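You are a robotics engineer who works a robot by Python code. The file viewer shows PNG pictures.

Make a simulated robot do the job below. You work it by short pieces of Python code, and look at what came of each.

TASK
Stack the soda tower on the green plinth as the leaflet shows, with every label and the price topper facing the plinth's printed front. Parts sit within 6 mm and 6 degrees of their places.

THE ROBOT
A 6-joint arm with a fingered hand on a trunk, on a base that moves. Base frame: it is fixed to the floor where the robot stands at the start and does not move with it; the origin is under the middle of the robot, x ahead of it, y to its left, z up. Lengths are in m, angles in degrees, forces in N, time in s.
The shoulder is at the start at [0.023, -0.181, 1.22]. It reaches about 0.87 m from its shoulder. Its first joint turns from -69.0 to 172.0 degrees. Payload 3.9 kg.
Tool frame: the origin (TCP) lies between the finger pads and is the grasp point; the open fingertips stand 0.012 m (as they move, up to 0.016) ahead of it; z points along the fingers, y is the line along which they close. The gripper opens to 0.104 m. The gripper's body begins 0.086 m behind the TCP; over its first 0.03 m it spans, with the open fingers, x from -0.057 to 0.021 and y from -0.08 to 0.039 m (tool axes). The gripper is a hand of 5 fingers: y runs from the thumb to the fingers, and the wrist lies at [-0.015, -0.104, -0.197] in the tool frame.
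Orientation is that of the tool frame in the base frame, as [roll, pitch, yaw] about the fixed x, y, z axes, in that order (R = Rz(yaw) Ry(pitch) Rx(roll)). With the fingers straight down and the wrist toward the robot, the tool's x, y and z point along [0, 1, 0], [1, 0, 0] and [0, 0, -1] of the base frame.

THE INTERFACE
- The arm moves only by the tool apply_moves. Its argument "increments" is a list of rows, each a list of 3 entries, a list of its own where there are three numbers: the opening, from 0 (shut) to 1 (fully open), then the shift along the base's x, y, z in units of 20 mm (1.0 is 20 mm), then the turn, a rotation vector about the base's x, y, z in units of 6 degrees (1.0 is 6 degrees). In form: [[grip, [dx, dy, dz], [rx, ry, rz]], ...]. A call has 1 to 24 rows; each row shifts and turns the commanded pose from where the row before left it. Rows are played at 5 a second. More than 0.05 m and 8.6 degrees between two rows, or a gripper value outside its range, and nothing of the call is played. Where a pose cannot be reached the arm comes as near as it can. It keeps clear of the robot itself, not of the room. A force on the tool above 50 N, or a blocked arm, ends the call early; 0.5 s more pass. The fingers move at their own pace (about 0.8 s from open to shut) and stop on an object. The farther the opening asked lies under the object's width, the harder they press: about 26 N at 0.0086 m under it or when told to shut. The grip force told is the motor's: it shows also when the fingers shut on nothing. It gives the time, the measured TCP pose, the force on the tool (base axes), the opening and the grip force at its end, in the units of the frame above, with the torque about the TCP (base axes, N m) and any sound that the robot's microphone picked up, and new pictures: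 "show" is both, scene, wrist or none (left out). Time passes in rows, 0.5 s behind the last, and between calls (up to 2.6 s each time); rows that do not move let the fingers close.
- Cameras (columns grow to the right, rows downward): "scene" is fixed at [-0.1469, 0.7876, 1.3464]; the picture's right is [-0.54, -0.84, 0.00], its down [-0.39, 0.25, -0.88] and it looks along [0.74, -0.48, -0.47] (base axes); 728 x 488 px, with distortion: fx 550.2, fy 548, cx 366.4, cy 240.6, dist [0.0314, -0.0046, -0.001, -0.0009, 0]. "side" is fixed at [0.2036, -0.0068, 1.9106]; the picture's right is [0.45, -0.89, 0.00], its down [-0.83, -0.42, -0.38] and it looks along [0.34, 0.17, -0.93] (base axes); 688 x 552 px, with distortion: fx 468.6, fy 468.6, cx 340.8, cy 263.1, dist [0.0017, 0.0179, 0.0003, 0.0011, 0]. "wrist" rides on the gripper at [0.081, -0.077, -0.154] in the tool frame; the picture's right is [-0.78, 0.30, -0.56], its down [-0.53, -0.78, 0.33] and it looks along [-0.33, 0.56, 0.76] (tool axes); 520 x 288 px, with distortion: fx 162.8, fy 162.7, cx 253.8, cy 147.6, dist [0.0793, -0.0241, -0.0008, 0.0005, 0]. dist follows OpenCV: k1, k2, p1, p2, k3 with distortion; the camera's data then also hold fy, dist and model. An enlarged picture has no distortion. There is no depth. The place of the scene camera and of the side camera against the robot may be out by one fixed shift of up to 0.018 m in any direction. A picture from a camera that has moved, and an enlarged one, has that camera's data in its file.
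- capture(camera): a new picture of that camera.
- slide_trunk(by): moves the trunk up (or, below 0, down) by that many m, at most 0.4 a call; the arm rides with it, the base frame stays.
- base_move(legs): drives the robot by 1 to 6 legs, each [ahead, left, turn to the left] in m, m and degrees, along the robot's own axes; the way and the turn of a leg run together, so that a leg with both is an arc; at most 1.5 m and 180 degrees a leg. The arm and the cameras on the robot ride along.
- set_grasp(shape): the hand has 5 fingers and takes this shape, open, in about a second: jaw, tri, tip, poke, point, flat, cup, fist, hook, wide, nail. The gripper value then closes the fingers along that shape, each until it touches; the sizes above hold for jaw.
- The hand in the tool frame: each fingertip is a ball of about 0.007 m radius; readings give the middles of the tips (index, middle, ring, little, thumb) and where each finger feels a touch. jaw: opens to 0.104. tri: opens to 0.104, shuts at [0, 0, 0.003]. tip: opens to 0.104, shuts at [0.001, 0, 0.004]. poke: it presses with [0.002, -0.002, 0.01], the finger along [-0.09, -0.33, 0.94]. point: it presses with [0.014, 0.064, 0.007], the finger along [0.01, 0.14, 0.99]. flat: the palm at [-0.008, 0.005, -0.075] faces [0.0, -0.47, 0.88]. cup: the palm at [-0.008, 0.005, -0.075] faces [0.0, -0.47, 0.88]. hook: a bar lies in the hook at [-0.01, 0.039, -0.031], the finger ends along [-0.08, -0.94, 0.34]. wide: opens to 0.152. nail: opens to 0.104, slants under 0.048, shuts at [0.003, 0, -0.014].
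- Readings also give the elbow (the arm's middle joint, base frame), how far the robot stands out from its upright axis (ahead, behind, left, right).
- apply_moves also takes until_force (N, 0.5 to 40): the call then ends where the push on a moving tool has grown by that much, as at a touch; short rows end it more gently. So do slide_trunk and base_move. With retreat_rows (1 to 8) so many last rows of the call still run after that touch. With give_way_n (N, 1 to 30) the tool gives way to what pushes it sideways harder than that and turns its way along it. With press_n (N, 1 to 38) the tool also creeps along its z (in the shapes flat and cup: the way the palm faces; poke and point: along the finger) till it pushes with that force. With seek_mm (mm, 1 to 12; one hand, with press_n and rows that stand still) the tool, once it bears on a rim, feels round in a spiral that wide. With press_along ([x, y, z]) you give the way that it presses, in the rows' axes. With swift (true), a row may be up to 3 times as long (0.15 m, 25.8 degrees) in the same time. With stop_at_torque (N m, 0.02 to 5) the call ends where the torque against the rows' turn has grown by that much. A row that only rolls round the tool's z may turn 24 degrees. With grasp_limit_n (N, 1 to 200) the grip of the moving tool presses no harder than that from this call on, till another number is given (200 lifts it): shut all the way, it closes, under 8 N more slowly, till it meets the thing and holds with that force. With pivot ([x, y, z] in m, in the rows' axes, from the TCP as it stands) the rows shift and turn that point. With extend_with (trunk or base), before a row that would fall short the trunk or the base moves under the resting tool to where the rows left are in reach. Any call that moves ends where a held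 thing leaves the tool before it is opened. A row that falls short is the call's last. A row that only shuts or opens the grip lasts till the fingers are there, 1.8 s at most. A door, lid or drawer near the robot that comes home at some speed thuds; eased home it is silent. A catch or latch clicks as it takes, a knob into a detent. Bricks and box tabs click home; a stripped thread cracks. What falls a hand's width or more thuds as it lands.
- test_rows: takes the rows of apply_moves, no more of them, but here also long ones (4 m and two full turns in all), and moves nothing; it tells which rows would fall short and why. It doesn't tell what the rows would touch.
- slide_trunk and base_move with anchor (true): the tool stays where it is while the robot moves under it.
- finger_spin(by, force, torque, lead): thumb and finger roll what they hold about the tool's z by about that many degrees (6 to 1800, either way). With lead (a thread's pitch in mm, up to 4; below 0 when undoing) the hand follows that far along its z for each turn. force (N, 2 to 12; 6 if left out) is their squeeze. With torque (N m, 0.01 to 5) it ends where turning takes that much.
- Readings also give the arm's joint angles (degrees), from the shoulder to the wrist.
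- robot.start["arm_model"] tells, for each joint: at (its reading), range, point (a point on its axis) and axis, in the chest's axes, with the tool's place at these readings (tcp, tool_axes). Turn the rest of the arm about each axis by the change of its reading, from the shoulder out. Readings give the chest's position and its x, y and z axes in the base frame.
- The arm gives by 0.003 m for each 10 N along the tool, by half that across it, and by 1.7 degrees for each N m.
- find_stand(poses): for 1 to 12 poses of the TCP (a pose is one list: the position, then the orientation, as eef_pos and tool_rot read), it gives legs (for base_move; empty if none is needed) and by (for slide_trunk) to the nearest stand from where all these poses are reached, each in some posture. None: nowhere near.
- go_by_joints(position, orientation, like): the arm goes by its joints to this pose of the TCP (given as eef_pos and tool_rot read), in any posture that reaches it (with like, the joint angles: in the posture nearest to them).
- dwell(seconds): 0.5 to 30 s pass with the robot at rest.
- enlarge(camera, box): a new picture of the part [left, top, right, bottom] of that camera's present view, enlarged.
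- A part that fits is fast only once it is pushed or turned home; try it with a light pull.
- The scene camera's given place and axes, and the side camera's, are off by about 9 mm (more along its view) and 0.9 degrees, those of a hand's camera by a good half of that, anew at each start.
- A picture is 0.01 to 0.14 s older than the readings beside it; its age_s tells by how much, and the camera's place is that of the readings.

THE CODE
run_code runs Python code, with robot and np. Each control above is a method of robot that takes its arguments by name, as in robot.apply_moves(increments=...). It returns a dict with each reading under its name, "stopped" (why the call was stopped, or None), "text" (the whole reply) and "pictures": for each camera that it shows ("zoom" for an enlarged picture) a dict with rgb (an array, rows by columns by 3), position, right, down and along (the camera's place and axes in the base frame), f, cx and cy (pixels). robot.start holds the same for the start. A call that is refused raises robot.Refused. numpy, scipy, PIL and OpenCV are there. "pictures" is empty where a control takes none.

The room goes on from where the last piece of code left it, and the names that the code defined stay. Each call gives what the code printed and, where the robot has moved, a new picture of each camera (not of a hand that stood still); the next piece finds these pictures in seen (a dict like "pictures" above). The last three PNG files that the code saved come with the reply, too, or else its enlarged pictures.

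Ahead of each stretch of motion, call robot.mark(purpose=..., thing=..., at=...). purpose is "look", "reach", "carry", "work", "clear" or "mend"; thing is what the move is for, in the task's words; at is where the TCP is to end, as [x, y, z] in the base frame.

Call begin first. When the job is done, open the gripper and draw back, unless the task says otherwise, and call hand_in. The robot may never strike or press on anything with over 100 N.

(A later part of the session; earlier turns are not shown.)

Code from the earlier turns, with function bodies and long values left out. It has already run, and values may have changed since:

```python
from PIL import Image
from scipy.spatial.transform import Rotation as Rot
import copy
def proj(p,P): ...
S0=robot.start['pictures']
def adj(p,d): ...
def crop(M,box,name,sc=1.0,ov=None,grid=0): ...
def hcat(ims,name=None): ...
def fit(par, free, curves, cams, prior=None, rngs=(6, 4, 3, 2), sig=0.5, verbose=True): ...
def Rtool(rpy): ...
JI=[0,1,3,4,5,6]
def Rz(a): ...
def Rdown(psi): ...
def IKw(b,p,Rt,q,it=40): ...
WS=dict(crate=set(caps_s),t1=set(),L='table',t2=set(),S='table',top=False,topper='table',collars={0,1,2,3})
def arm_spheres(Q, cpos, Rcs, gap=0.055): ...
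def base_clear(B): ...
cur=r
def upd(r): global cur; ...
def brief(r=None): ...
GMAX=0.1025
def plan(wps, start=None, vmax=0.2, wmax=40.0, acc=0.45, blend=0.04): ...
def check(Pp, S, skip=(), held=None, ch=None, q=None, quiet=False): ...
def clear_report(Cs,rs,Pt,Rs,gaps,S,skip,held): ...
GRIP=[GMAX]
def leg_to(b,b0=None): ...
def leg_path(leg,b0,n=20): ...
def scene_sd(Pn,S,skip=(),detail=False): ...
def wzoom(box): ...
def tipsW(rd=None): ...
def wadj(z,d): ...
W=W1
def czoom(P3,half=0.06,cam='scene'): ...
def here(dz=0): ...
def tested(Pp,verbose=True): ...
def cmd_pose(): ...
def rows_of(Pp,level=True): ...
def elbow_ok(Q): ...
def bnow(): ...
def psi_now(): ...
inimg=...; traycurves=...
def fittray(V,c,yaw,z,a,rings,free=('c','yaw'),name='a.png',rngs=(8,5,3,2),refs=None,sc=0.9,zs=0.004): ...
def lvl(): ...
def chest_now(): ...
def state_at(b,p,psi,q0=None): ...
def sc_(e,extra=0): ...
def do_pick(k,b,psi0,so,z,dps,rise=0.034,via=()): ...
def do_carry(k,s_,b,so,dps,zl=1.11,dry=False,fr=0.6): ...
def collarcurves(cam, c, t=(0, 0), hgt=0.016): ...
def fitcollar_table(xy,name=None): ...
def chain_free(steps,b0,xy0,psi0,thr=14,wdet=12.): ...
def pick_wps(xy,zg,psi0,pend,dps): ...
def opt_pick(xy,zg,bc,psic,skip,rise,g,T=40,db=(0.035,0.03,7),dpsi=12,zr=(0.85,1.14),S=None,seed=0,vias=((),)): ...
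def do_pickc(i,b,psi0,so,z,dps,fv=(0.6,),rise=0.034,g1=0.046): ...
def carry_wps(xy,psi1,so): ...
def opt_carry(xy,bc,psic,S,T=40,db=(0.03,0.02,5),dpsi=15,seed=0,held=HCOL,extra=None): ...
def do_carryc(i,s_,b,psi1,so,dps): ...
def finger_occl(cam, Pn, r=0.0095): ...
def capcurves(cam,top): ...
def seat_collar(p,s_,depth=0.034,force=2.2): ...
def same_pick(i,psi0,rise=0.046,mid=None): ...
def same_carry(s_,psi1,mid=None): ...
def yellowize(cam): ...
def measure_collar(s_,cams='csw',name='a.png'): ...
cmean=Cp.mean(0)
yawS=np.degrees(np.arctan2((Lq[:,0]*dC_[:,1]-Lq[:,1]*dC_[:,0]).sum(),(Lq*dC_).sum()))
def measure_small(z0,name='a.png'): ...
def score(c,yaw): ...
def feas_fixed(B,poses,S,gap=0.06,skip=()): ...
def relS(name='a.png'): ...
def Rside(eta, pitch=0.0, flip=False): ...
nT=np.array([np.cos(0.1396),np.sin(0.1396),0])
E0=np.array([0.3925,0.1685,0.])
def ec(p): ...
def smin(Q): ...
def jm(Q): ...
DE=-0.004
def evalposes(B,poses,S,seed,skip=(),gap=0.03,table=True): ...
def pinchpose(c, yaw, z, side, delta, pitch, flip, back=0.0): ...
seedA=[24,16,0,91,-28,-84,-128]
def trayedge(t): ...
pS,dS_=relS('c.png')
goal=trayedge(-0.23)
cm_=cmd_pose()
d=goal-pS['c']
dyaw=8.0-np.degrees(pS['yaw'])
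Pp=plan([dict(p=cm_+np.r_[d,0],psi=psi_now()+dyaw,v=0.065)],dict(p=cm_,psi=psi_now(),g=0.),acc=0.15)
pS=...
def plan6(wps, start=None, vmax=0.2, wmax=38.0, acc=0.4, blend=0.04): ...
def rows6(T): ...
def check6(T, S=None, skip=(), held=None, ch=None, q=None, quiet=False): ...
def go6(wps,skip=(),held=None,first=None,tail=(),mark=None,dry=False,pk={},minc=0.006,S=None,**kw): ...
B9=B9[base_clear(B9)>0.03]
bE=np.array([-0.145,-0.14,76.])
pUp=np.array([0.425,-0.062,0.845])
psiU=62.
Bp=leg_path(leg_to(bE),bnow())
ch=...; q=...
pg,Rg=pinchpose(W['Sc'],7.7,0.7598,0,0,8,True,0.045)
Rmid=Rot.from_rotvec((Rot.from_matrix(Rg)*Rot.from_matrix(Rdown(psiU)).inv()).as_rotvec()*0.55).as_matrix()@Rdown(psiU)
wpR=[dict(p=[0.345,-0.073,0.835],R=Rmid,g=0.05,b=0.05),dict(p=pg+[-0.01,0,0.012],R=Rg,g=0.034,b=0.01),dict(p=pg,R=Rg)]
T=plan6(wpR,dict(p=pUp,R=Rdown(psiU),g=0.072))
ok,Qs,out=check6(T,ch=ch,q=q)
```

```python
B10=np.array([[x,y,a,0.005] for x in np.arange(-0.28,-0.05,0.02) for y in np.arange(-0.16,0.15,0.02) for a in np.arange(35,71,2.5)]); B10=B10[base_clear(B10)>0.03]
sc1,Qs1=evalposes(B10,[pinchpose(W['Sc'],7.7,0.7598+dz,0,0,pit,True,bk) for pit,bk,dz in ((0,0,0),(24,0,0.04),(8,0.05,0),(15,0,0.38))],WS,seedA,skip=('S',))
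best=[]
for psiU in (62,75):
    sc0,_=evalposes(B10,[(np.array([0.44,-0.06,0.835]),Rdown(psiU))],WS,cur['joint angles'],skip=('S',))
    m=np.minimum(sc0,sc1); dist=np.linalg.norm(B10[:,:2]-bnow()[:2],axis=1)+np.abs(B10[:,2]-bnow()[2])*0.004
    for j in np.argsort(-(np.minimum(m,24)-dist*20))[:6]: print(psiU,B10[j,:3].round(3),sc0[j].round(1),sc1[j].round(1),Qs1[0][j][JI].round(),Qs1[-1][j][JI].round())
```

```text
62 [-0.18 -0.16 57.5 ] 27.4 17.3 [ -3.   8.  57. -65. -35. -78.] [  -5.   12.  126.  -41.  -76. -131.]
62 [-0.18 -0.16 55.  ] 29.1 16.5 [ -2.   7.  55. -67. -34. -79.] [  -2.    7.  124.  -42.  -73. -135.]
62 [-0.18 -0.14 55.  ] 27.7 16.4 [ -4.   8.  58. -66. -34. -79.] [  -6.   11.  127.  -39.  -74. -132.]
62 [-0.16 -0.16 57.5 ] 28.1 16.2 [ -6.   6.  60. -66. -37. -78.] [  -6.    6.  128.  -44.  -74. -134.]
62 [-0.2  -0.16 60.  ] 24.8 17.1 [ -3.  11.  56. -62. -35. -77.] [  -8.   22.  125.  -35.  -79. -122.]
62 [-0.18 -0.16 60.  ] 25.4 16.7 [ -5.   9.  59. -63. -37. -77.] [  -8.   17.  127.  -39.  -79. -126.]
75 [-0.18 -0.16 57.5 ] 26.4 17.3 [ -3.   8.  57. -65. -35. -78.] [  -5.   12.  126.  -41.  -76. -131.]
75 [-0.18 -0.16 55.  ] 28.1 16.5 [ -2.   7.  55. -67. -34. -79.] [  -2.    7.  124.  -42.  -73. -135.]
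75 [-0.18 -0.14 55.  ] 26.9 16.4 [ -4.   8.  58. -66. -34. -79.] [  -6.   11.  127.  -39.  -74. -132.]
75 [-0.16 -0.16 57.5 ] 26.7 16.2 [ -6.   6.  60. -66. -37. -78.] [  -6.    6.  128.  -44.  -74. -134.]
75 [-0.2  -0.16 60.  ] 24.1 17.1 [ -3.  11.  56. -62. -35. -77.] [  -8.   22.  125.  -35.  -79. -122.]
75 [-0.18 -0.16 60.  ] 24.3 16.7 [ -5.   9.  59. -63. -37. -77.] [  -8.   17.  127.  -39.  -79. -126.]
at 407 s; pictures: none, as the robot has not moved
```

```python
B11=np.array([[x,y,a,0.005] for x in np.arange(-0.22,-0.05,0.015) for y in np.arange(-0.32,-0.08,0.02) for a in np.arange(57.5,86,2.5)]); B11=B11[base_clear(B11)>0.03]
sc1,Qs1=evalposes(B11,[pinchpose(W['Sc'],7.7,0.7598+dz,0,0,pit,True,bk) for pit,bk,dz in ((0,0,0),(24,0,0.04),(8,0.05,0),(15,0,0.2))],WS,seedA,skip=('S',))
sc2,Qs2=evalposes(B11,[pinchpose(cmean,7.3,1.1095+dz,0,0,pit,True,bk) for pit,bk,dz in ((0,0,0),(24,0,0.03),(10,0.07,0))],WS,seedA)
for psiU in (50,62,75):
    sc0,Qs0=evalposes(B11,[(np.array([0.435,-0.055,0.835]),Rdown(psiU))],WS,cur['joint angles'],skip=('S',))
    m=np.min([sc0,sc1,sc2],axis=0)
    for j in np.argsort(-m)[:4]: print(psiU,B11[j,:3].round(3),sc0[j].round(1),sc1[j].round(1),sc2[j].round(1),Qs0[0][j][JI].round(),Qs1[0][j][JI].round(),Qs2[0][j][JI].round())
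```

```text
50 [-0.16 -0.22 72.5 ] 25.2 22.3 26.1 [-24.  48.  94.  22. -38.  42.] [ -8.  10.  61. -58. -46. -72.] [  43.   11.   60.  -37.  -75. -120.]
50 [-0.16 -0.2  72.5 ] 22.2 22.7 27.8 [-29.  52.  95.  20. -34.  47.] [-11.  11.  64. -57. -46. -71.] [  39.   13.   66.  -35.  -77. -122.]
50 [-0.16 -0.24 75.  ] 24.9 22.1 25.1 [-24.  49.  94.  21. -38.  45.] [ -7.  11.  60. -57. -48. -71.] [  45.   13.   56.  -36.  -75. -118.]
50 [-0.145 -0.26  80.   ] 22.0 22.2 26.4 [-32.  53.  95.  14. -35.  60.] [ -9.  11.  62. -55. -52. -69.] [  42.   17.   59.  -35.  -78. -116.]
62 [-0.16 -0.2  70.  ] 21.3 21.9 25.0 [-24.  52.  94.  38. -33.  20.] [ -9.  10.  62. -59. -45. -73.] [  42.   10.   63.  -37.  -75. -122.]
62 [-0.16 -0.18 67.5 ] 21.6 21.2 23.1 [-23.  51.  95.  40. -34.  16.] [-10.  10.  63. -60. -43. -74.] [  40.    8.   66.  -37.  -76. -124.]
62 [-0.175 -0.22  70.   ] 22.9 21.0 23.7 [-17.  49.  90.  41. -37.  13.] [ -5.  11.  58. -59. -44. -73.] [  47.   10.   53.  -38.  -71. -120.]
62 [-0.16 -0.22 72.5 ] 20.9 22.3 26.1 [-25.  52.  93.  36. -32.  24.] [ -8.  10.  61. -58. -46. -72.] [  43.   11.   60.  -37.  -75. -120.]
75 [-0.175 -0.2   67.5  ] 21.0 20.5 23.9 [-14.  52.  88.  61. -38. -15.] [ -6.  10.  59. -60. -42. -74.] [  45.    8.   57.  -38.  -72. -122.]
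75 [-0.175 -0.22  70.   ] 20.4 21.0 23.7 [-15.  52.  87.  60. -37. -11.] [ -5.  11.  58. -59. -44. -73.] [  47.   10.   53.  -38.  -71. -120.]
75 [-0.175 -0.22  67.5  ] 23.1 20.3 22.4 [ -9.  48.  86.  58. -42. -16.] [ -3.   9.  56. -61. -42. -74.] [  49.    7.   50.  -40.  -69. -119.]
75 [-0.16 -0.24 72.5 ] 20.1 20.4 23.9 [-18.  53.  90.  55. -35.  -4.] [ -5.  10.  58. -59. -46. -73.] [  47.   10.   53.  -39.  -73. -118.]
at 407 s; pictures: none, as the robot has not moved
```

```python
bE=np.array([-0.162,-0.207,71.5]); pUp=np.array([0.435,-0.055,0.835]); psiU=55.
Bp=leg_path(leg_to(bE),bnow()); q=np.array(cur['joint angles'],float)
for b in Bp[::4]:
    ch,q,ok=state_at(b,pUp,psiU,q); print(b.round(2),ok,q[JI].round(),smin(q[None]).round(3),elbow_ok(q[None]).round(3))
Rmid=Rot.from_rotvec((Rot.from_matrix(Rg)*Rot.from_matrix(Rdown(psiU)).inv()).as_rotvec()*0.6).as_matrix()@Rdown(psiU)
wpR=[dict(p=[0.345,-0.07,0.83],R=Rmid,g=0.05,b=0.05),dict(p=pg+[-0.008,0,0.008],R=Rg,g=0.034,b=0.008),dict(p=pg,R=Rg)]
T=plan6(wpR,dict(p=pUp,R=Rdown(psiU),g=0.072)); ok,Qs,out=check6(T,ch=ch,q=q); print(Qs[::4][:,JI].round())
print(base_clear(Bp).min())
w=robot.capture(camera='wrist')['pictures']['wrist']; Image.fromarray(w['rgb']).resize((1040,576)).save('a.png')
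sd=adj(S0['side'],W['dS']); print(proj(sd,np.array([[-0.162+0.3*np.cos(a),-0.207+0.3*np.sin(a),0] for a in np.radians(np.arange(0,360,45))])).round())
```

```text
[-0.01 -0.14 45.8 ] True [-13.  12. 111.  15. -61.  -6.] [0.088] [0.099]
[-0.04 -0.15 50.94] True [-14.  21. 109.  18. -57.   3.] [0.087] [0.15]
[-0.08 -0.16 56.08] True [-16.  29. 106.  21. -52.  11.] [0.085] [0.195]
[-0.11 -0.17 61.22] True [-18.  37. 102.  24. -46.  19.] [0.08] [0.233]
[-0.13 -0.19 66.36] True [-21.  44.  99.  26. -40.  27.] [0.069] [0.264]
[-0.16 -0.21 71.5 ] True [-25.  51.  94.  28. -34.  34.] [0.057] [0.289]
  rows 23 IK True qend [-11, 6, 58, -78, -49, -57] {'arm': (0.036, 'S', 33, 40), 'tips': (0.017, 'S', 46, 1), 'trunk': 0.024, 'jm': 28, 'smin': 0.057, 'el': 0.06, 'dq': 7}
[[-25.  51.  94.  28. -34.  34.]
 [-24.  49.  96.  26. -39.  29.]
 [-21.  44.  99.  21. -50.  15.]
 [-17.  37. 101.  13. -61.   1.]
 [-14.  29. 101.   3. -68. -14.]
 [-12.  21. 100.  -8. -71. -28.]
 [-12.  14.  98. -21. -72. -41.]
 [-12.   9.  93. -32. -68. -51.]
 [-13.   6.  86. -43. -63. -57.]
 [-13.   5.  77. -55. -57. -60.]
 [-13.   5.  68. -67. -52. -60.]
 [-12.   6.  61. -77. -50. -59.]]
0.22245612555763286
[[385. 496.]
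 [322. 491.]
 [272. 537.]
 [263. 617.]
 [306. 685.]
 [378. 694.]
 [430. 635.]
 [430. 553.]]
at 407 s; pictures: a.png
```

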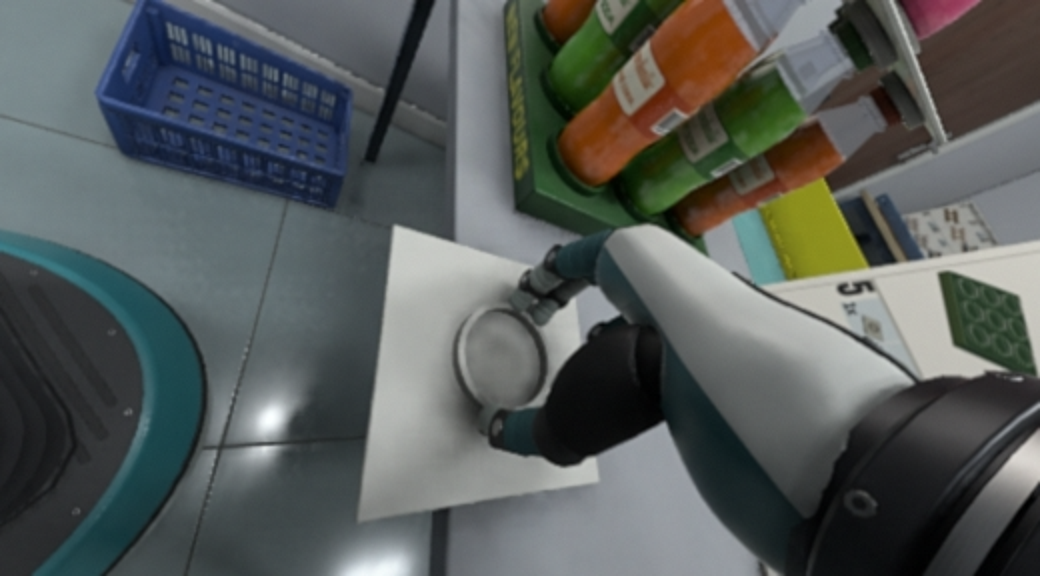

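```python
cm_=cmd_pose(); ps=psi_now()
wp=[dict(p=cm_+[0,0,0.003],psi=ps,g=0.070,b=0.001,v=0.02),dict(p=cm_+[0,0,0.03],psi=ps,g=0.072,b=0.012),dict(p=pUp,psi=psiU)]
Pp=plan([dict(p=cm_+[0,0,0.03],psi=ps,b=0.012),dict(p=pUp,psi=psiU)],dict(p=cm_+[0,0,0.002],psi=ps,g=0.072))
rows=[[0.072/GMAX,[0,0,0.1],[0,0,0]],[0.072/GMAX,[0,0,0],[0,0,0]]]+rows_of(Pp)
robot.mark(purpose='mend',thing='small tray',at=pUp.tolist())
r=upd(robot.apply_moves(increments=rows)); GRIP[0]=0.072; brief()
if not r['stopped']:
    r=upd(robot.base_move(legs=[leg_to(bE)],anchor=True)); brief()
    P0=np.r_[W['Sc'],0.7613]; V={'c':czoom(P0,0.09,'scene'),'s':czoom(P0,0.09,'side'),'w':wadj(wzoom([130,90,330,288]),W['dW'])}
    pS=fittray(V,P0[:2],W['Syaw'],P0[2],W['Sa'],[(0,0)],free=('c','yaw','o'),name='a.png',rngs=(8,5,3,2))
    print(pS['c'],np.degrees(pS['yaw']),pS['z'],np.degrees(pS['tilt']),pS['o'].round(4),'overhang',W['Sa']+DE-(np.r_[pS['c'],0]-E0)@nT)
```

```text
t 409.7 tcp [0.4332, -0.0554, 0.8344] rot [179.9, -0.5, 145.0] psi 55.0 F [0.1, 0.6, 0.6] gap 0.0743 gf 0.0 q [-14.3, 11.6, 0.0, 112.4, 14.9, -60.7, -5.3] base [-0.0128, -0.1377, 45.8] ch [-0.0279, -0.1605, 1.3451]  
    ["joints allow a turn about the tool's z of: [20.0, -110.0]"]
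t 414.1 tcp [0.434, -0.0466, 0.8347] rot [-179.8, -0.2, 145.4] psi 55.4 F [-0.4, -0.3, 0.8] gap 0.0743 gf 0.0 q [-27.0, 51.6, 0.0, 95.6, 26.4, -33.7, 37.0] base [-0.163, -0.2041, 72.3] ch [-0.1644, -0.2347, 1.3448]  
[ 0.4471 -0.0566] 7.461411998182898 0.7613 [0. 0.] [-0.0012 -0.0004 -0.001   0.0001  0.0001 -0.0003] overhang 0.041851378855682006
at 414 s; pictures: scene, wrist, side, a.png
```

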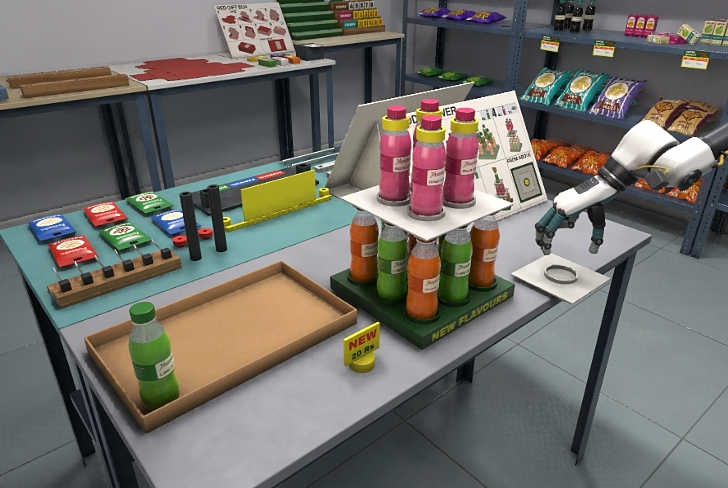

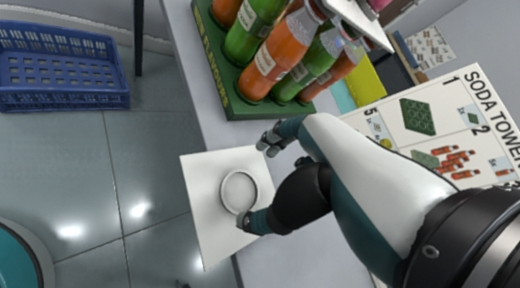

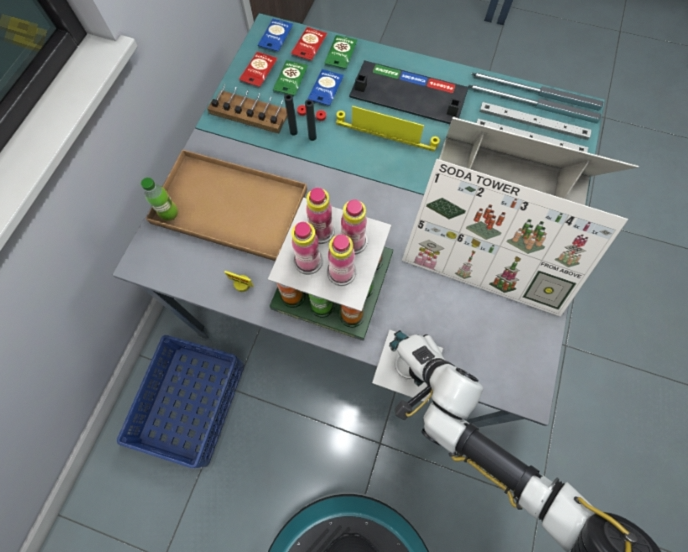

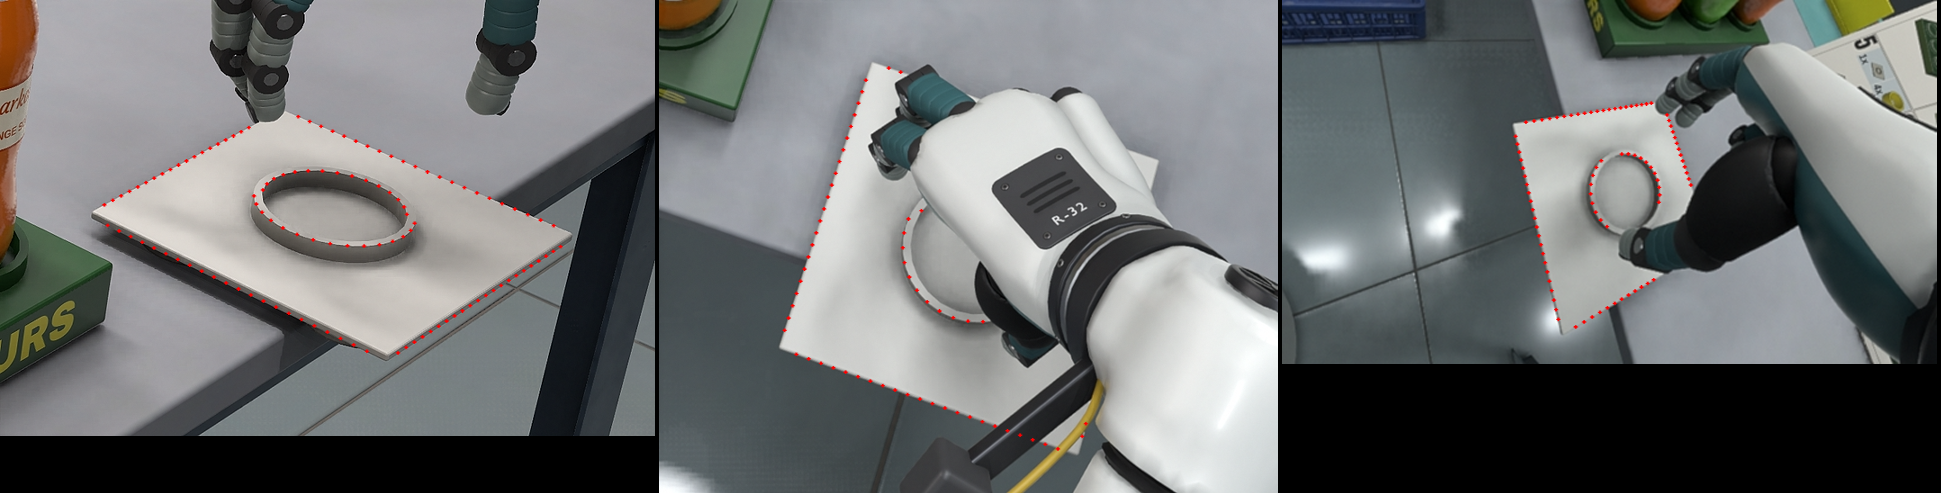

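```python
W['Sc']=pS['c'].copy(); W['Syaw']=pS['yaw']; yS=np.degrees(pS['yaw']); PIT=8.
pg,Rg=pinchpose(W['Sc'],yS,0.7598,0,0,PIT,True,0.045); R0_=Rtool(cur['tool_rot'])
Rmid=Rot.from_rotvec((Rot.from_matrix(Rg)*Rot.from_matrix(R0_).inv()).as_rotvec()*0.6).as_matrix()@R0_
wpR=[dict(p=[0.345,-0.068,0.83],R=Rmid,g=0.05,b=0.05),dict(p=pg+[-0.006,0,0.008],R=Rg,g=0.03,b=0.008),dict(p=pg,R=Rg)]
r=go6(wpR,mark=('mend','small tray'))
if r and not r['stopped']:
    P0=np.r_[W['Sc'],0.7613]; V={'c':czoom(P0-[0.05,0,0],0.1,'scene'),'s':czoom(P0,0.09,'side'),'w':wadj(wzoom([130,60,360,288]),W['dW'])}
    pS=fittray(V,P0[:2],W['Syaw'],P0[2],W['Sa'],[(0,0)],free=('c','yaw','o'),name='a.png',rngs=(8,5,3,2))
    print(pS['c'],np.degrees(pS['yaw']),pS['o'].round(4),(cmd_pose()-here()).round(4),cur['fingertips'])
```

```text
rows 23 IK True qend [-12, 7, 59, -77, -49, -57] {'arm': (0.035, 'S', 33, 40), 'tips': (0.016, 'S', 46, 1), 'trunk': 0.026, 'jm': 28, 'smin': 0.055, 'el': 0.062, 'dq': 8}
t 419.2 tcp [0.3501, -0.0679, 0.759] rot [-82.1, -0.2, -82.4] psi 6.2 F [-0.5, 0.1, -0.2] gap 0.032 gf 0.0 q [-12.5, 6.2, 0.0, 59.6, -77.3, -49.6, -57.1] base [-0.1629, -0.2041, 72.3] ch [-0.1652, -0.2347, 1.3457]  
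    ["joints allow a turn about the tool's z of: [90.0, -50.0]"]
   err [-0.0012  0.0013 -0.0008] [-0.2  0.1  0.1]
[ 0.4472 -0.0567] 7.589858618489167 [-0.0049 -0.0037 -0.0032  0.0026 -0.0085 -0.0019] [ 0.0008 -0.0002  0.0011] [[0.0091, 0.0222, 0.0036], [-0.009, 0.0233, 0.0048], [-0.0246, -0.0083, -0.0544], [-0.0362, -0.0082, -0.0614], [-0.0002, -0.0233, 0.0025]]
at 419 s; pictures: scene, wrist, side, a.png
```

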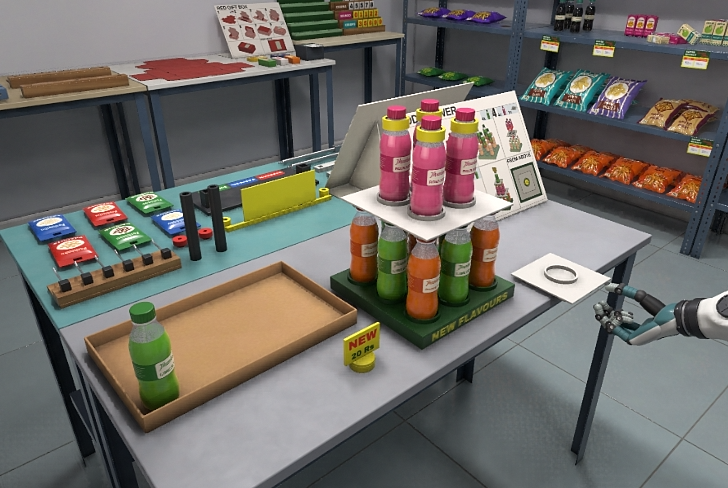

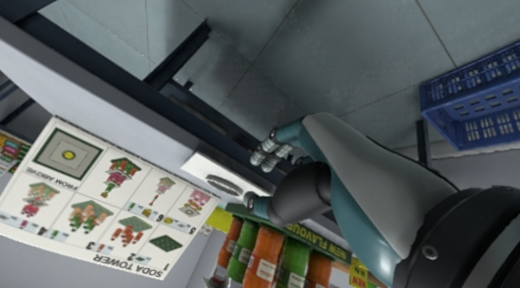

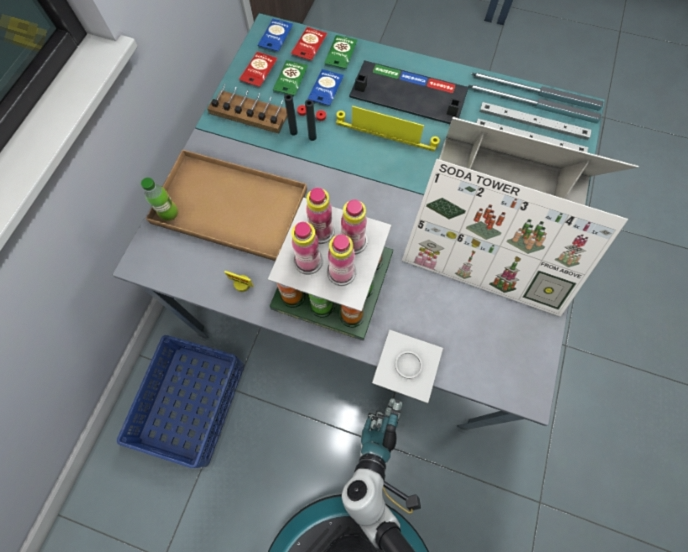

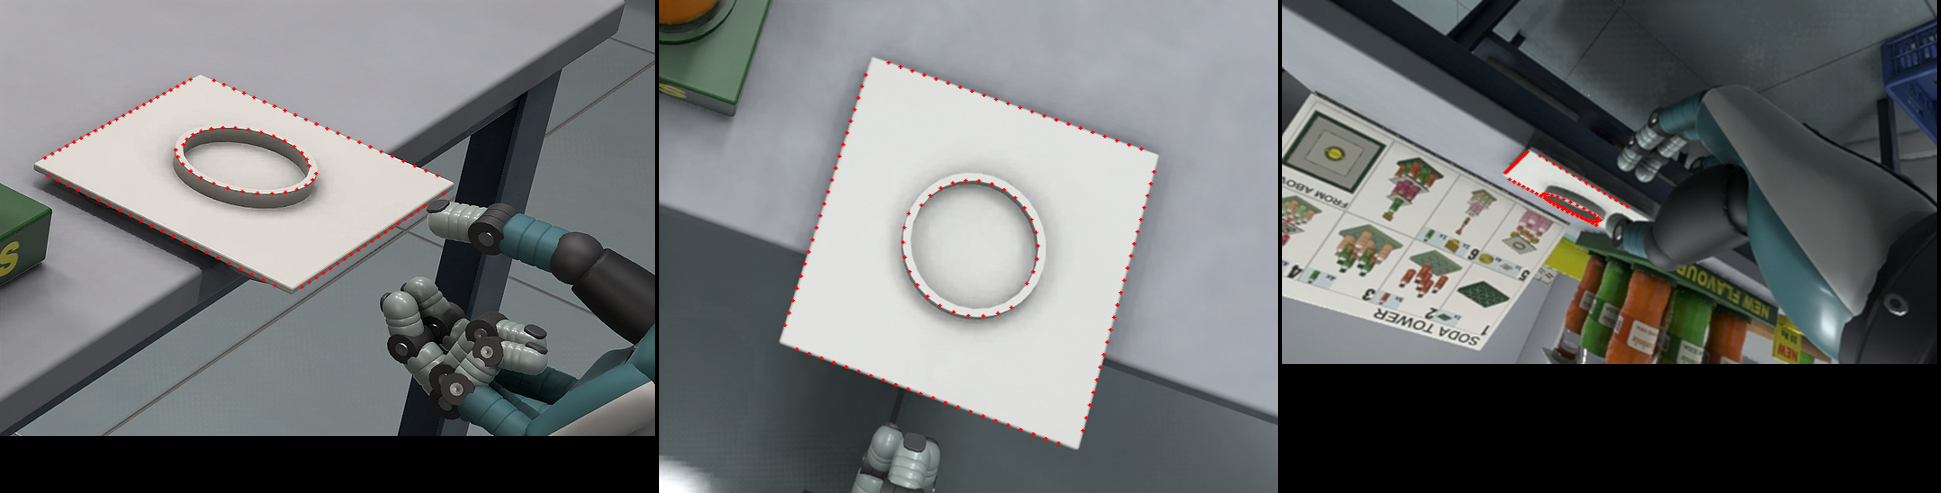

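```python
def showtips(P=None,half=0.05,name='a.png',extra=None):
    P=here() if P is None else P; ims=[]; T=tipsW()[[0,1,4]]
    for cam in ('scene','side'):
        z=czoom(P,half,cam); pts=[]
        for t_ in T:
            v=t_-z['position']; v/=np.linalg.norm(v); a=np.cross(v,[0,0,1.] if abs(v[2])<0.9 else [1.,0,0]); a/=np.linalg.norm(a); b=np.cross(v,a); an=np.linspace(0,2*np.pi,20)
            pts.append(t_+0.0072*(np.cos(an)[:,None]*a+np.sin(an)[:,None]*b))
        ims.append(crop(z,[0,0,999,999],None,1.3,[(proj(z,np.vstack(pts)),(255,0,0))]+([(proj(z,extra),(0,255,255))] if extra is not None else [])))
    hcat(ims,name)
pp_,_=pinchpose(W['Sc'],yS,0.7613,0,0,PIT,True,0.)
showtips((here()+pp_)/2,0.04,extra=pp_[None])
```

```text
at 419 s; pictures: a.png
```

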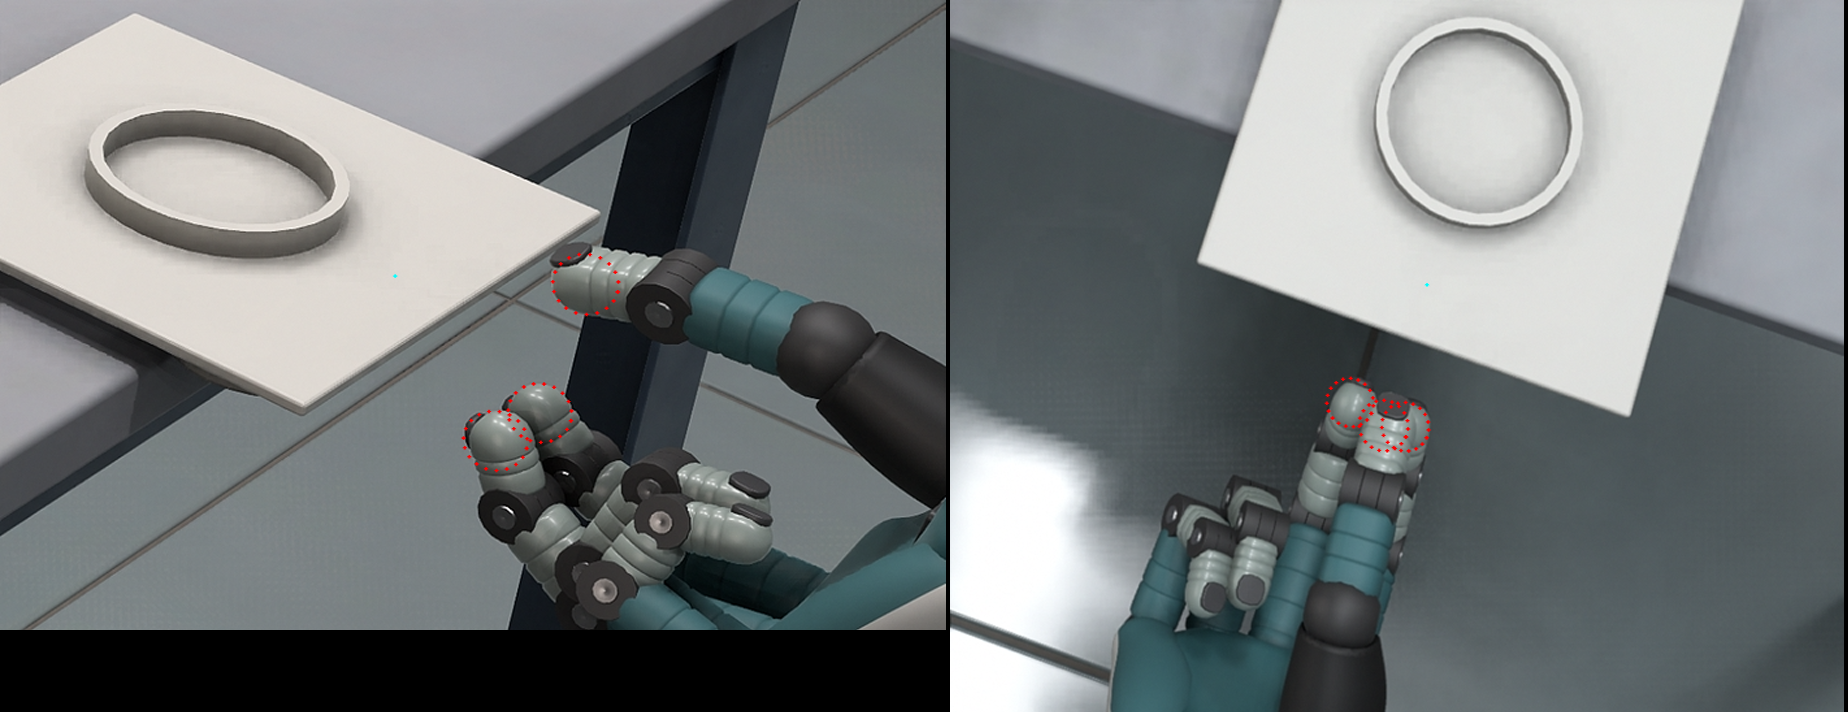

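```python
DEP=0.0155
pp_,Rg=pinchpose(W['Sc'],yS,0.7602,0,0,PIT,True,0.)
r=go6([dict(p=pp_,R=Rg,v=0.06,g=0.022)],skip=['S'],tail=[0.012,0.,0.],mark=('mend','small tray'),grasp_limit_n=200,minc=0.004)
print(r['text']); showtips(here(),0.05)
```

```text
rows 5 IK True qend [-8, 11, 54, -74, -46, -56] {'arm': (0.034, 'table', 10, 40), 'tips': (0.123, 'plinth', 10, 1), 'trunk': 0.036, 'jm': 29, 'smin': 0.054, 'el': 0.07, 'dq': 1}
t 422.2 tcp [0.3946, -0.063, 0.7597] rot [-81.7, 0.2, -82.4] psi 9.0 F [1.5, 0.3, 0.3] gap 0.0104 gf 25.9 q [-9.0, 10.3, 0.0, 55.1, -74.6, -46.8, -56.1] base [-0.1629, -0.2041, 72.3] ch [-0.165, -0.2347, 1.3457]  
    ['mean force: [-0.16, 0.32, 0.3]', 'touch: [[0.0068, 0.0033, 0.0035], [-0.009, 0.0025, 0.0027], -, -, [0.0004, -0.002, 0.0008]]', "joints allow a turn about the tool's z of: [90.0, -50.0]"]
   err [ 0.0001  0.0005 -0.0005] [ 0.2 -0.3  0.1]
clock: 422.2
eef_pos: [0.3946, -0.063, 0.7597]
tool_rot: [-81.7, 0.2, -82.4]
force: [1.5, 0.3, 0.3]
mean force: [-0.16, 0.32, 0.3]
wrist_torque: [-0.02, 0.02, 0.04]
finger_gap: 0.0104
grip_force: 25.9
shape: tri
fingertips: [[0.007, 0.0073, 0.0012], [-0.0091, 0.0071, 0.0017], [-0.025, -0.008, -0.0578], [-0.0351, -0.0087, -0.0643], [0.0003, -0.0072, 0.001]]
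touch: [[0.0068, 0.0033, 0.0035], [-0.009, 0.0025, 0.0027], -, -, [0.0004, -0.002, 0.0008]]
joint angles: [-9.0, 10.3, 0.0, 55.1, -74.6, -46.8, -56.1]
elbow: [0.0663, -0.2895, 1.0184]
joints allow a turn about the tool's z of: [90.0, -50.0]
trunk travel left (down, up): [-0.449, 0.008]
robot x, y, heading: [-0.1629, -0.2041, 72.3]
stands out: [0.341, 0.326, 0.284, 0.499]
chest position: [-0.165, -0.2347, 1.3457]
chest axes: [[0.3097, 0.9508, 0.0001], [-0.9508, 0.3097, 0.0026], [0.0025, -0.0009, 1.0]]
at 422 s; pictures: scene, wrist, side, a.png
```

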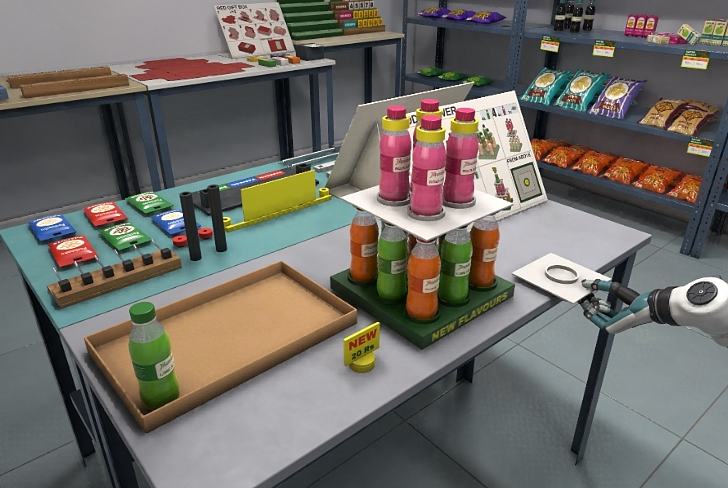

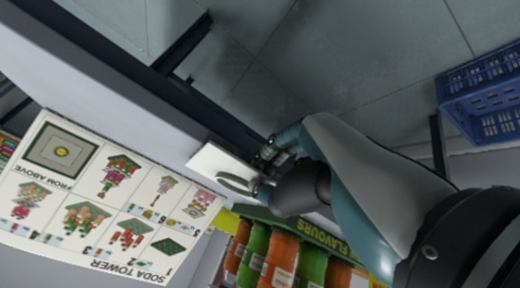

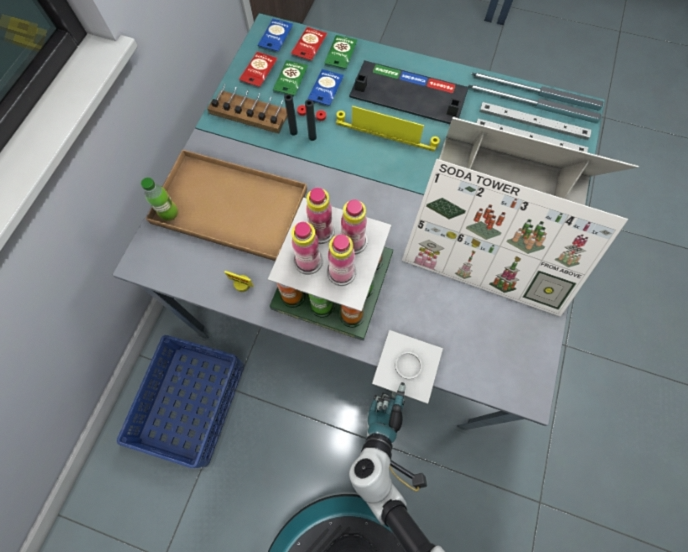

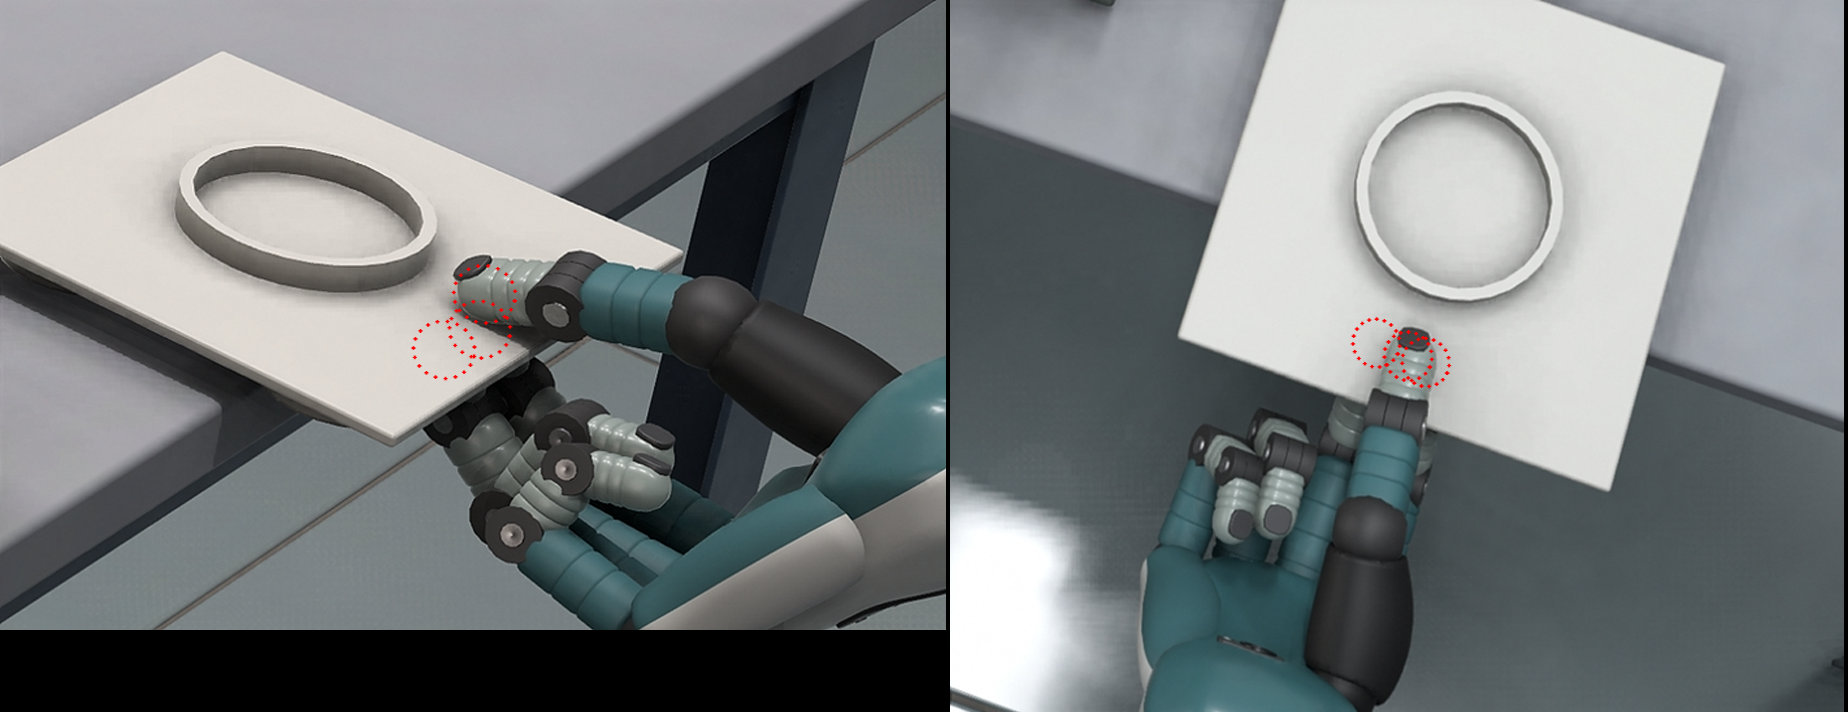

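```python
p0=here(); robot.mark(purpose='carry',thing='small tray',at=(p0+[0,0,0.03]).tolist())
r=upd(robot.apply_moves(increments=[[0.,[0,0,d/0.02],[0,0,0]] for d in (0.003,0.006,0.008,0.008,0.005)])); print(r['text'])
def fit_held(c0,yaw0,z0,tilt0=(0,0),name='a.png',cams='cs',rngs=(14,9,6,4,2)):
    P0=np.r_[c0,z0]; V={}
    if 'c' in cams: V['c']=czoom(P0,0.09,'scene')
    if 's' in cams: V['s']=czoom(P0,0.09,'side')
    p=dict(c=np.array(c0,float),yaw=yaw0,z=z0,tilt=np.array(tilt0,float)); p0=copy.deepcopy(p)
    mk={k_:[x[2]&inimg(c_,x[0])&~finger_occl(c_,x[0]) for x in traycurves(c_,p['c'],yaw0,z0,W['Sa'],[(0,0)],p['tilt'])] for k_,c_ in V.items()}
    cv=lambda p:[(k_,x[0][m],x[1][m]) for k_,c_ in V.items() for x,m in zip(traycurves(c_,p['c'],p['yaw'],p['z'],W['Sa'],[(0,0)],p['tilt']),mk[k_]) if m.any()]
    p,G=fit(p,['c','yaw','z','tilt'],cv,lambda p:V,lambda q:np.r_[(q['c']-p0['c'])/0.01,(q['yaw']-yaw0)/0.1,(q['z']-z0)/0.01,(q['tilt']-p0['tilt'])/0.2],rngs=rngs,sig=0.7,verbose=False)
    if name: hcat([crop(V[k_],[0,0,999,999],None,1.2,[(proj(V[k_],G[k_][0]),(255,0,0))]) for k_ in G],name)
    p['R']=Rot.from_rotvec([p['tilt'][0],p['tilt'][1],0]).as_matrix()@Rz(np.degrees(p['yaw'])); p['P']=np.r_[p['c'],p['z']]
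    print('tray',p['P'].round(4),'yaw',np.degrees(p['yaw']).round(2),'tilt',np.degrees(p['tilt']).round(2),'in tool',((p['P']-here())@Rtool(cur['tool_rot'])*1000).round(1)); return p
pS=fit_held(W['Sc'],W['Syaw'],here()[2]+0.0015)
```

```text
clock: 423.5
eef_pos: [0.3941, -0.063, 0.79]
tool_rot: [-82.0, 0.3, -82.4]
force: [-0.6, -0.5, -1.2]
wrist_torque: [-0.01, 0.04, -0.01]
finger_gap: 0.0065
grip_force: 26.4
shape: tri
fingertips: [[0.0069, 0.0077, 0.0016], [-0.0106, 0.0049, 0.0028], [-0.0245, -0.0052, -0.0652], [-0.0375, -0.0066, -0.0698], [0.0014, -0.0076, 0.0008]]
touch: [[0.0079, 0.0039, 0.0035], [-0.01, 0.001, 0.0019], -, -, [0.0002, -0.0018, -0.0001]]
joint angles: [-12.2, 10.7, 0.0, 65.0, -68.3, -49.1, -64.5]
elbow: [0.0636, -0.3084, 1.0246]
joints allow a turn about the tool's z of: [100.0, -60.0]
trunk travel left (down, up): [-0.449, 0.008]
robot x, y, heading: [-0.1629, -0.2041, 72.3]
stands out: [0.34, 0.326, 0.284, 0.5]
chest position: [-0.165, -0.2348, 1.3457]
chest axes: [[0.3097, 0.9508, 0.0001], [-0.9508, 0.3097, 0.0027], [0.0025, -0.0009, 1.0]]
tray [ 0.4462 -0.0543  0.7935] yaw 10.5 tilt [10.49 -2.29] in tool [-1.8  3.9 52.7]
at 424 s; pictures: scene, wrist, side, a.png
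```

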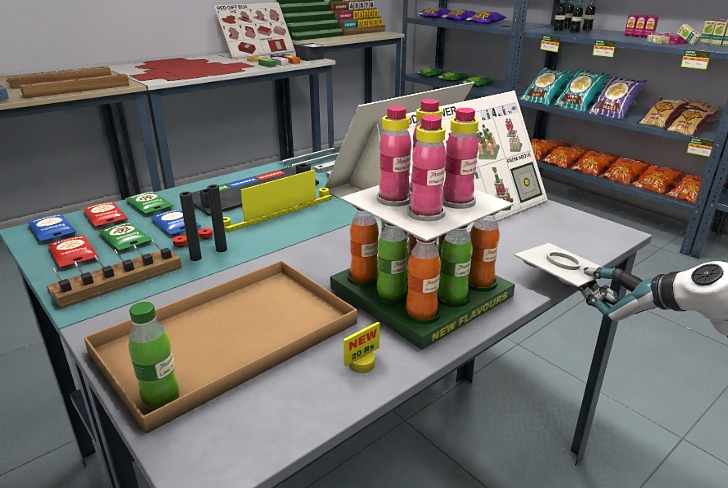

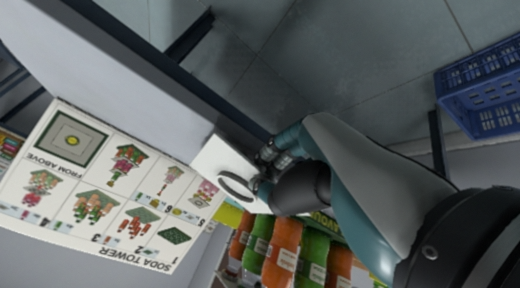

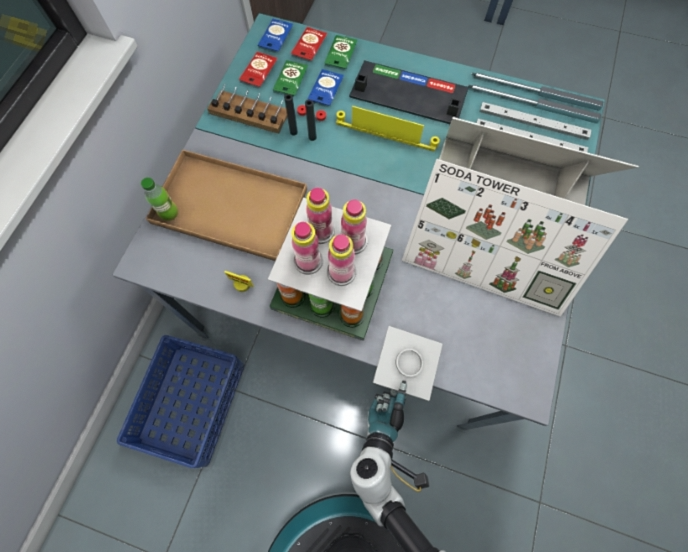

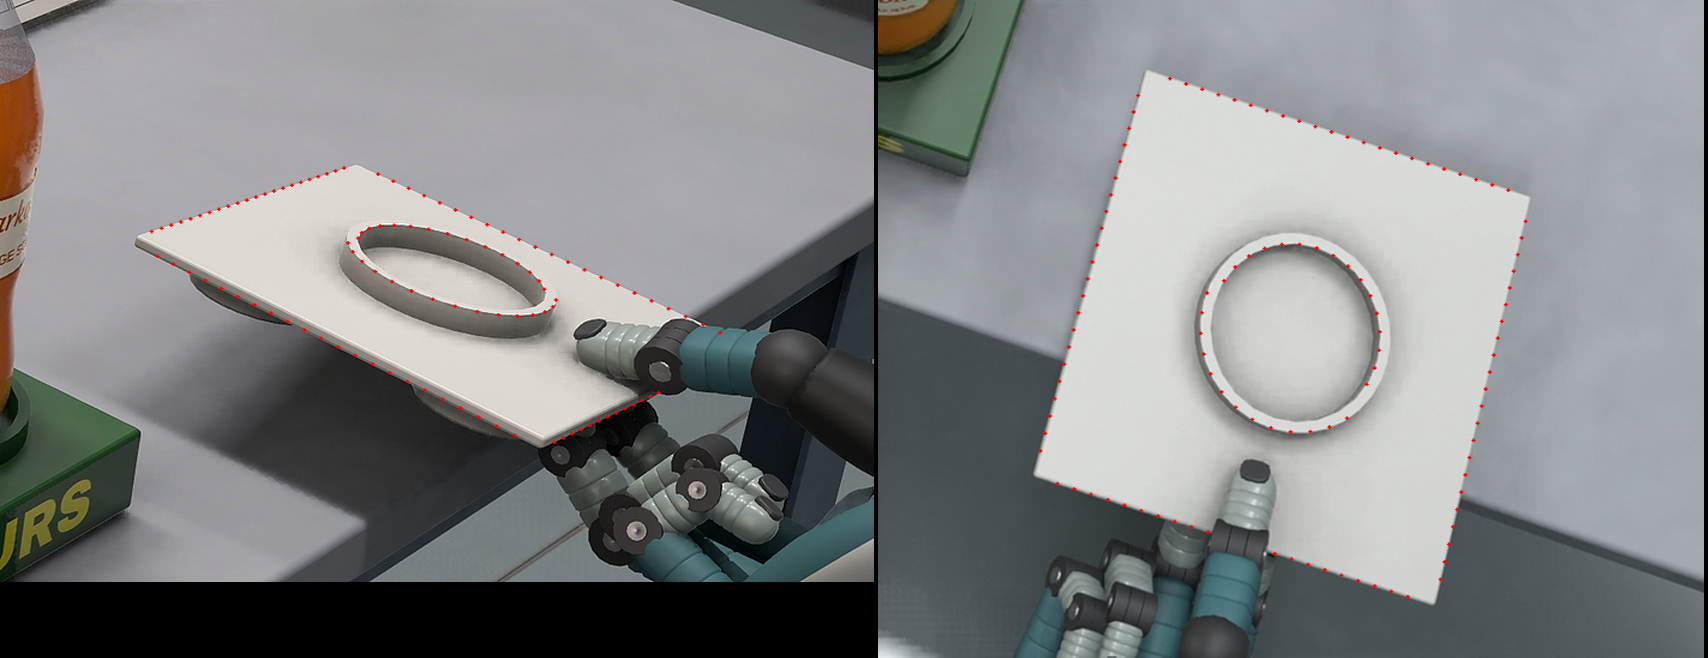

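```python
def hand_for(pS,Pt,Rt):
    Rh=Rtool(cur['tool_rot']); dR=Rt@pS['R'].T; return Pt+dR@(here()-pS['P']),dR@Rh
def held6(pS):
    Rh=Rtool(cur['tool_rot']); e=np.linspace(-W['Sa'],W['Sa'],7); L=[[x,y,-0.0015,0.002] for x in e for y in e]+[[sx*0.039+0.018*np.cos(a),sy*0.039+0.018*np.sin(a),-0.007,0.004] for sx in (-1,1) for sy in (-1,1) for a in np.arange(8)*np.pi/4]
    L=np.array(L); return np.c_[(pS['P']+L[:,:3]@pS['R'].T-here())@Rh,L[:,3]]
Rt=Rz(yawS); pT,RT=hand_for(pS,np.r_[cmean,1.111],Rt); fw=Rz(yawS)@[1,0,0]; lf=Rz(yawS)@[0,1,0]; h=here(); print(pT,Rot.from_matrix(RT).as_euler('xyz',degrees=True))
wpC=[dict(p=h+[0.01,0,0.10],R=RT,b=0.05),dict(p=pT-0.045*fw-0.19*lf+[0,0,0.045],R=RT,b=0.06),dict(p=pT-0.035*fw+[0,0,0.04],R=RT,b=0.025),dict(p=pT+[0,0,0.02],R=RT,v=0.07)]
HS6=held6(pS); go6(wpC,skip=['S'],held=HS6,dry=True,pk=dict(acc=0.3,vmax=0.19))
T=plan6(wpC,acc=0.3,vmax=0.19); ok,Qs,out=check6(T,skip=['S'],held=HS6,quiet=True); print(Qs[::6][:,JI].round())
T2=plan6([dict(p=pT,R=RT)],dict(p=pT+[0,0,0.02],R=RT,g=0.)); check6(T2,skip=['S'],q=Qs[-1])
```

```text
[0.5081 0.2005 1.1112] [-85.6934  -9.7842 -85.33  ]
  rows 20 IK True qend [44, 10, 59, -45, -79, -124] {'arm': (0.014, ('t2', -1, -1), 40, 37), 'tips': (0.012, ('t2', -1, 1), 40, 1), 'held': (0.012, ('t2', 1, 1), 40), 'trunk': 0.063, 'jm': 17, 'smin': 0.06, 'el': 0.08, 'dq': 11}
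NOT RUN
[[ -12.   11.   64.  -68.  -49.  -64.]
 [ -14.   12.   80.  -54.  -59.  -86.]
 [ -11.   17.   99.  -41.  -77. -107.]
 [  -3.   25.  108.  -31.  -90. -118.]
 [  15.   26.  105.  -29.  -98. -131.]
 [  33.   12.   82.  -43.  -89. -132.]
 [  42.    9.   63.  -46.  -82. -126.]]
  rows 3 IK True qend [42, 10, 57, -46, -77, -122] {'arm': (0.008, ('t2', -1, -1), 6, 37), 'tips': (0.007, ('t2', -1, -1), 4, 0), 'trunk': 0.143, 'jm': 33, 'smin': 0.075, 'el': 0.091, 'dq': 1}
at 424 s; pictures: scene, wrist, side
```

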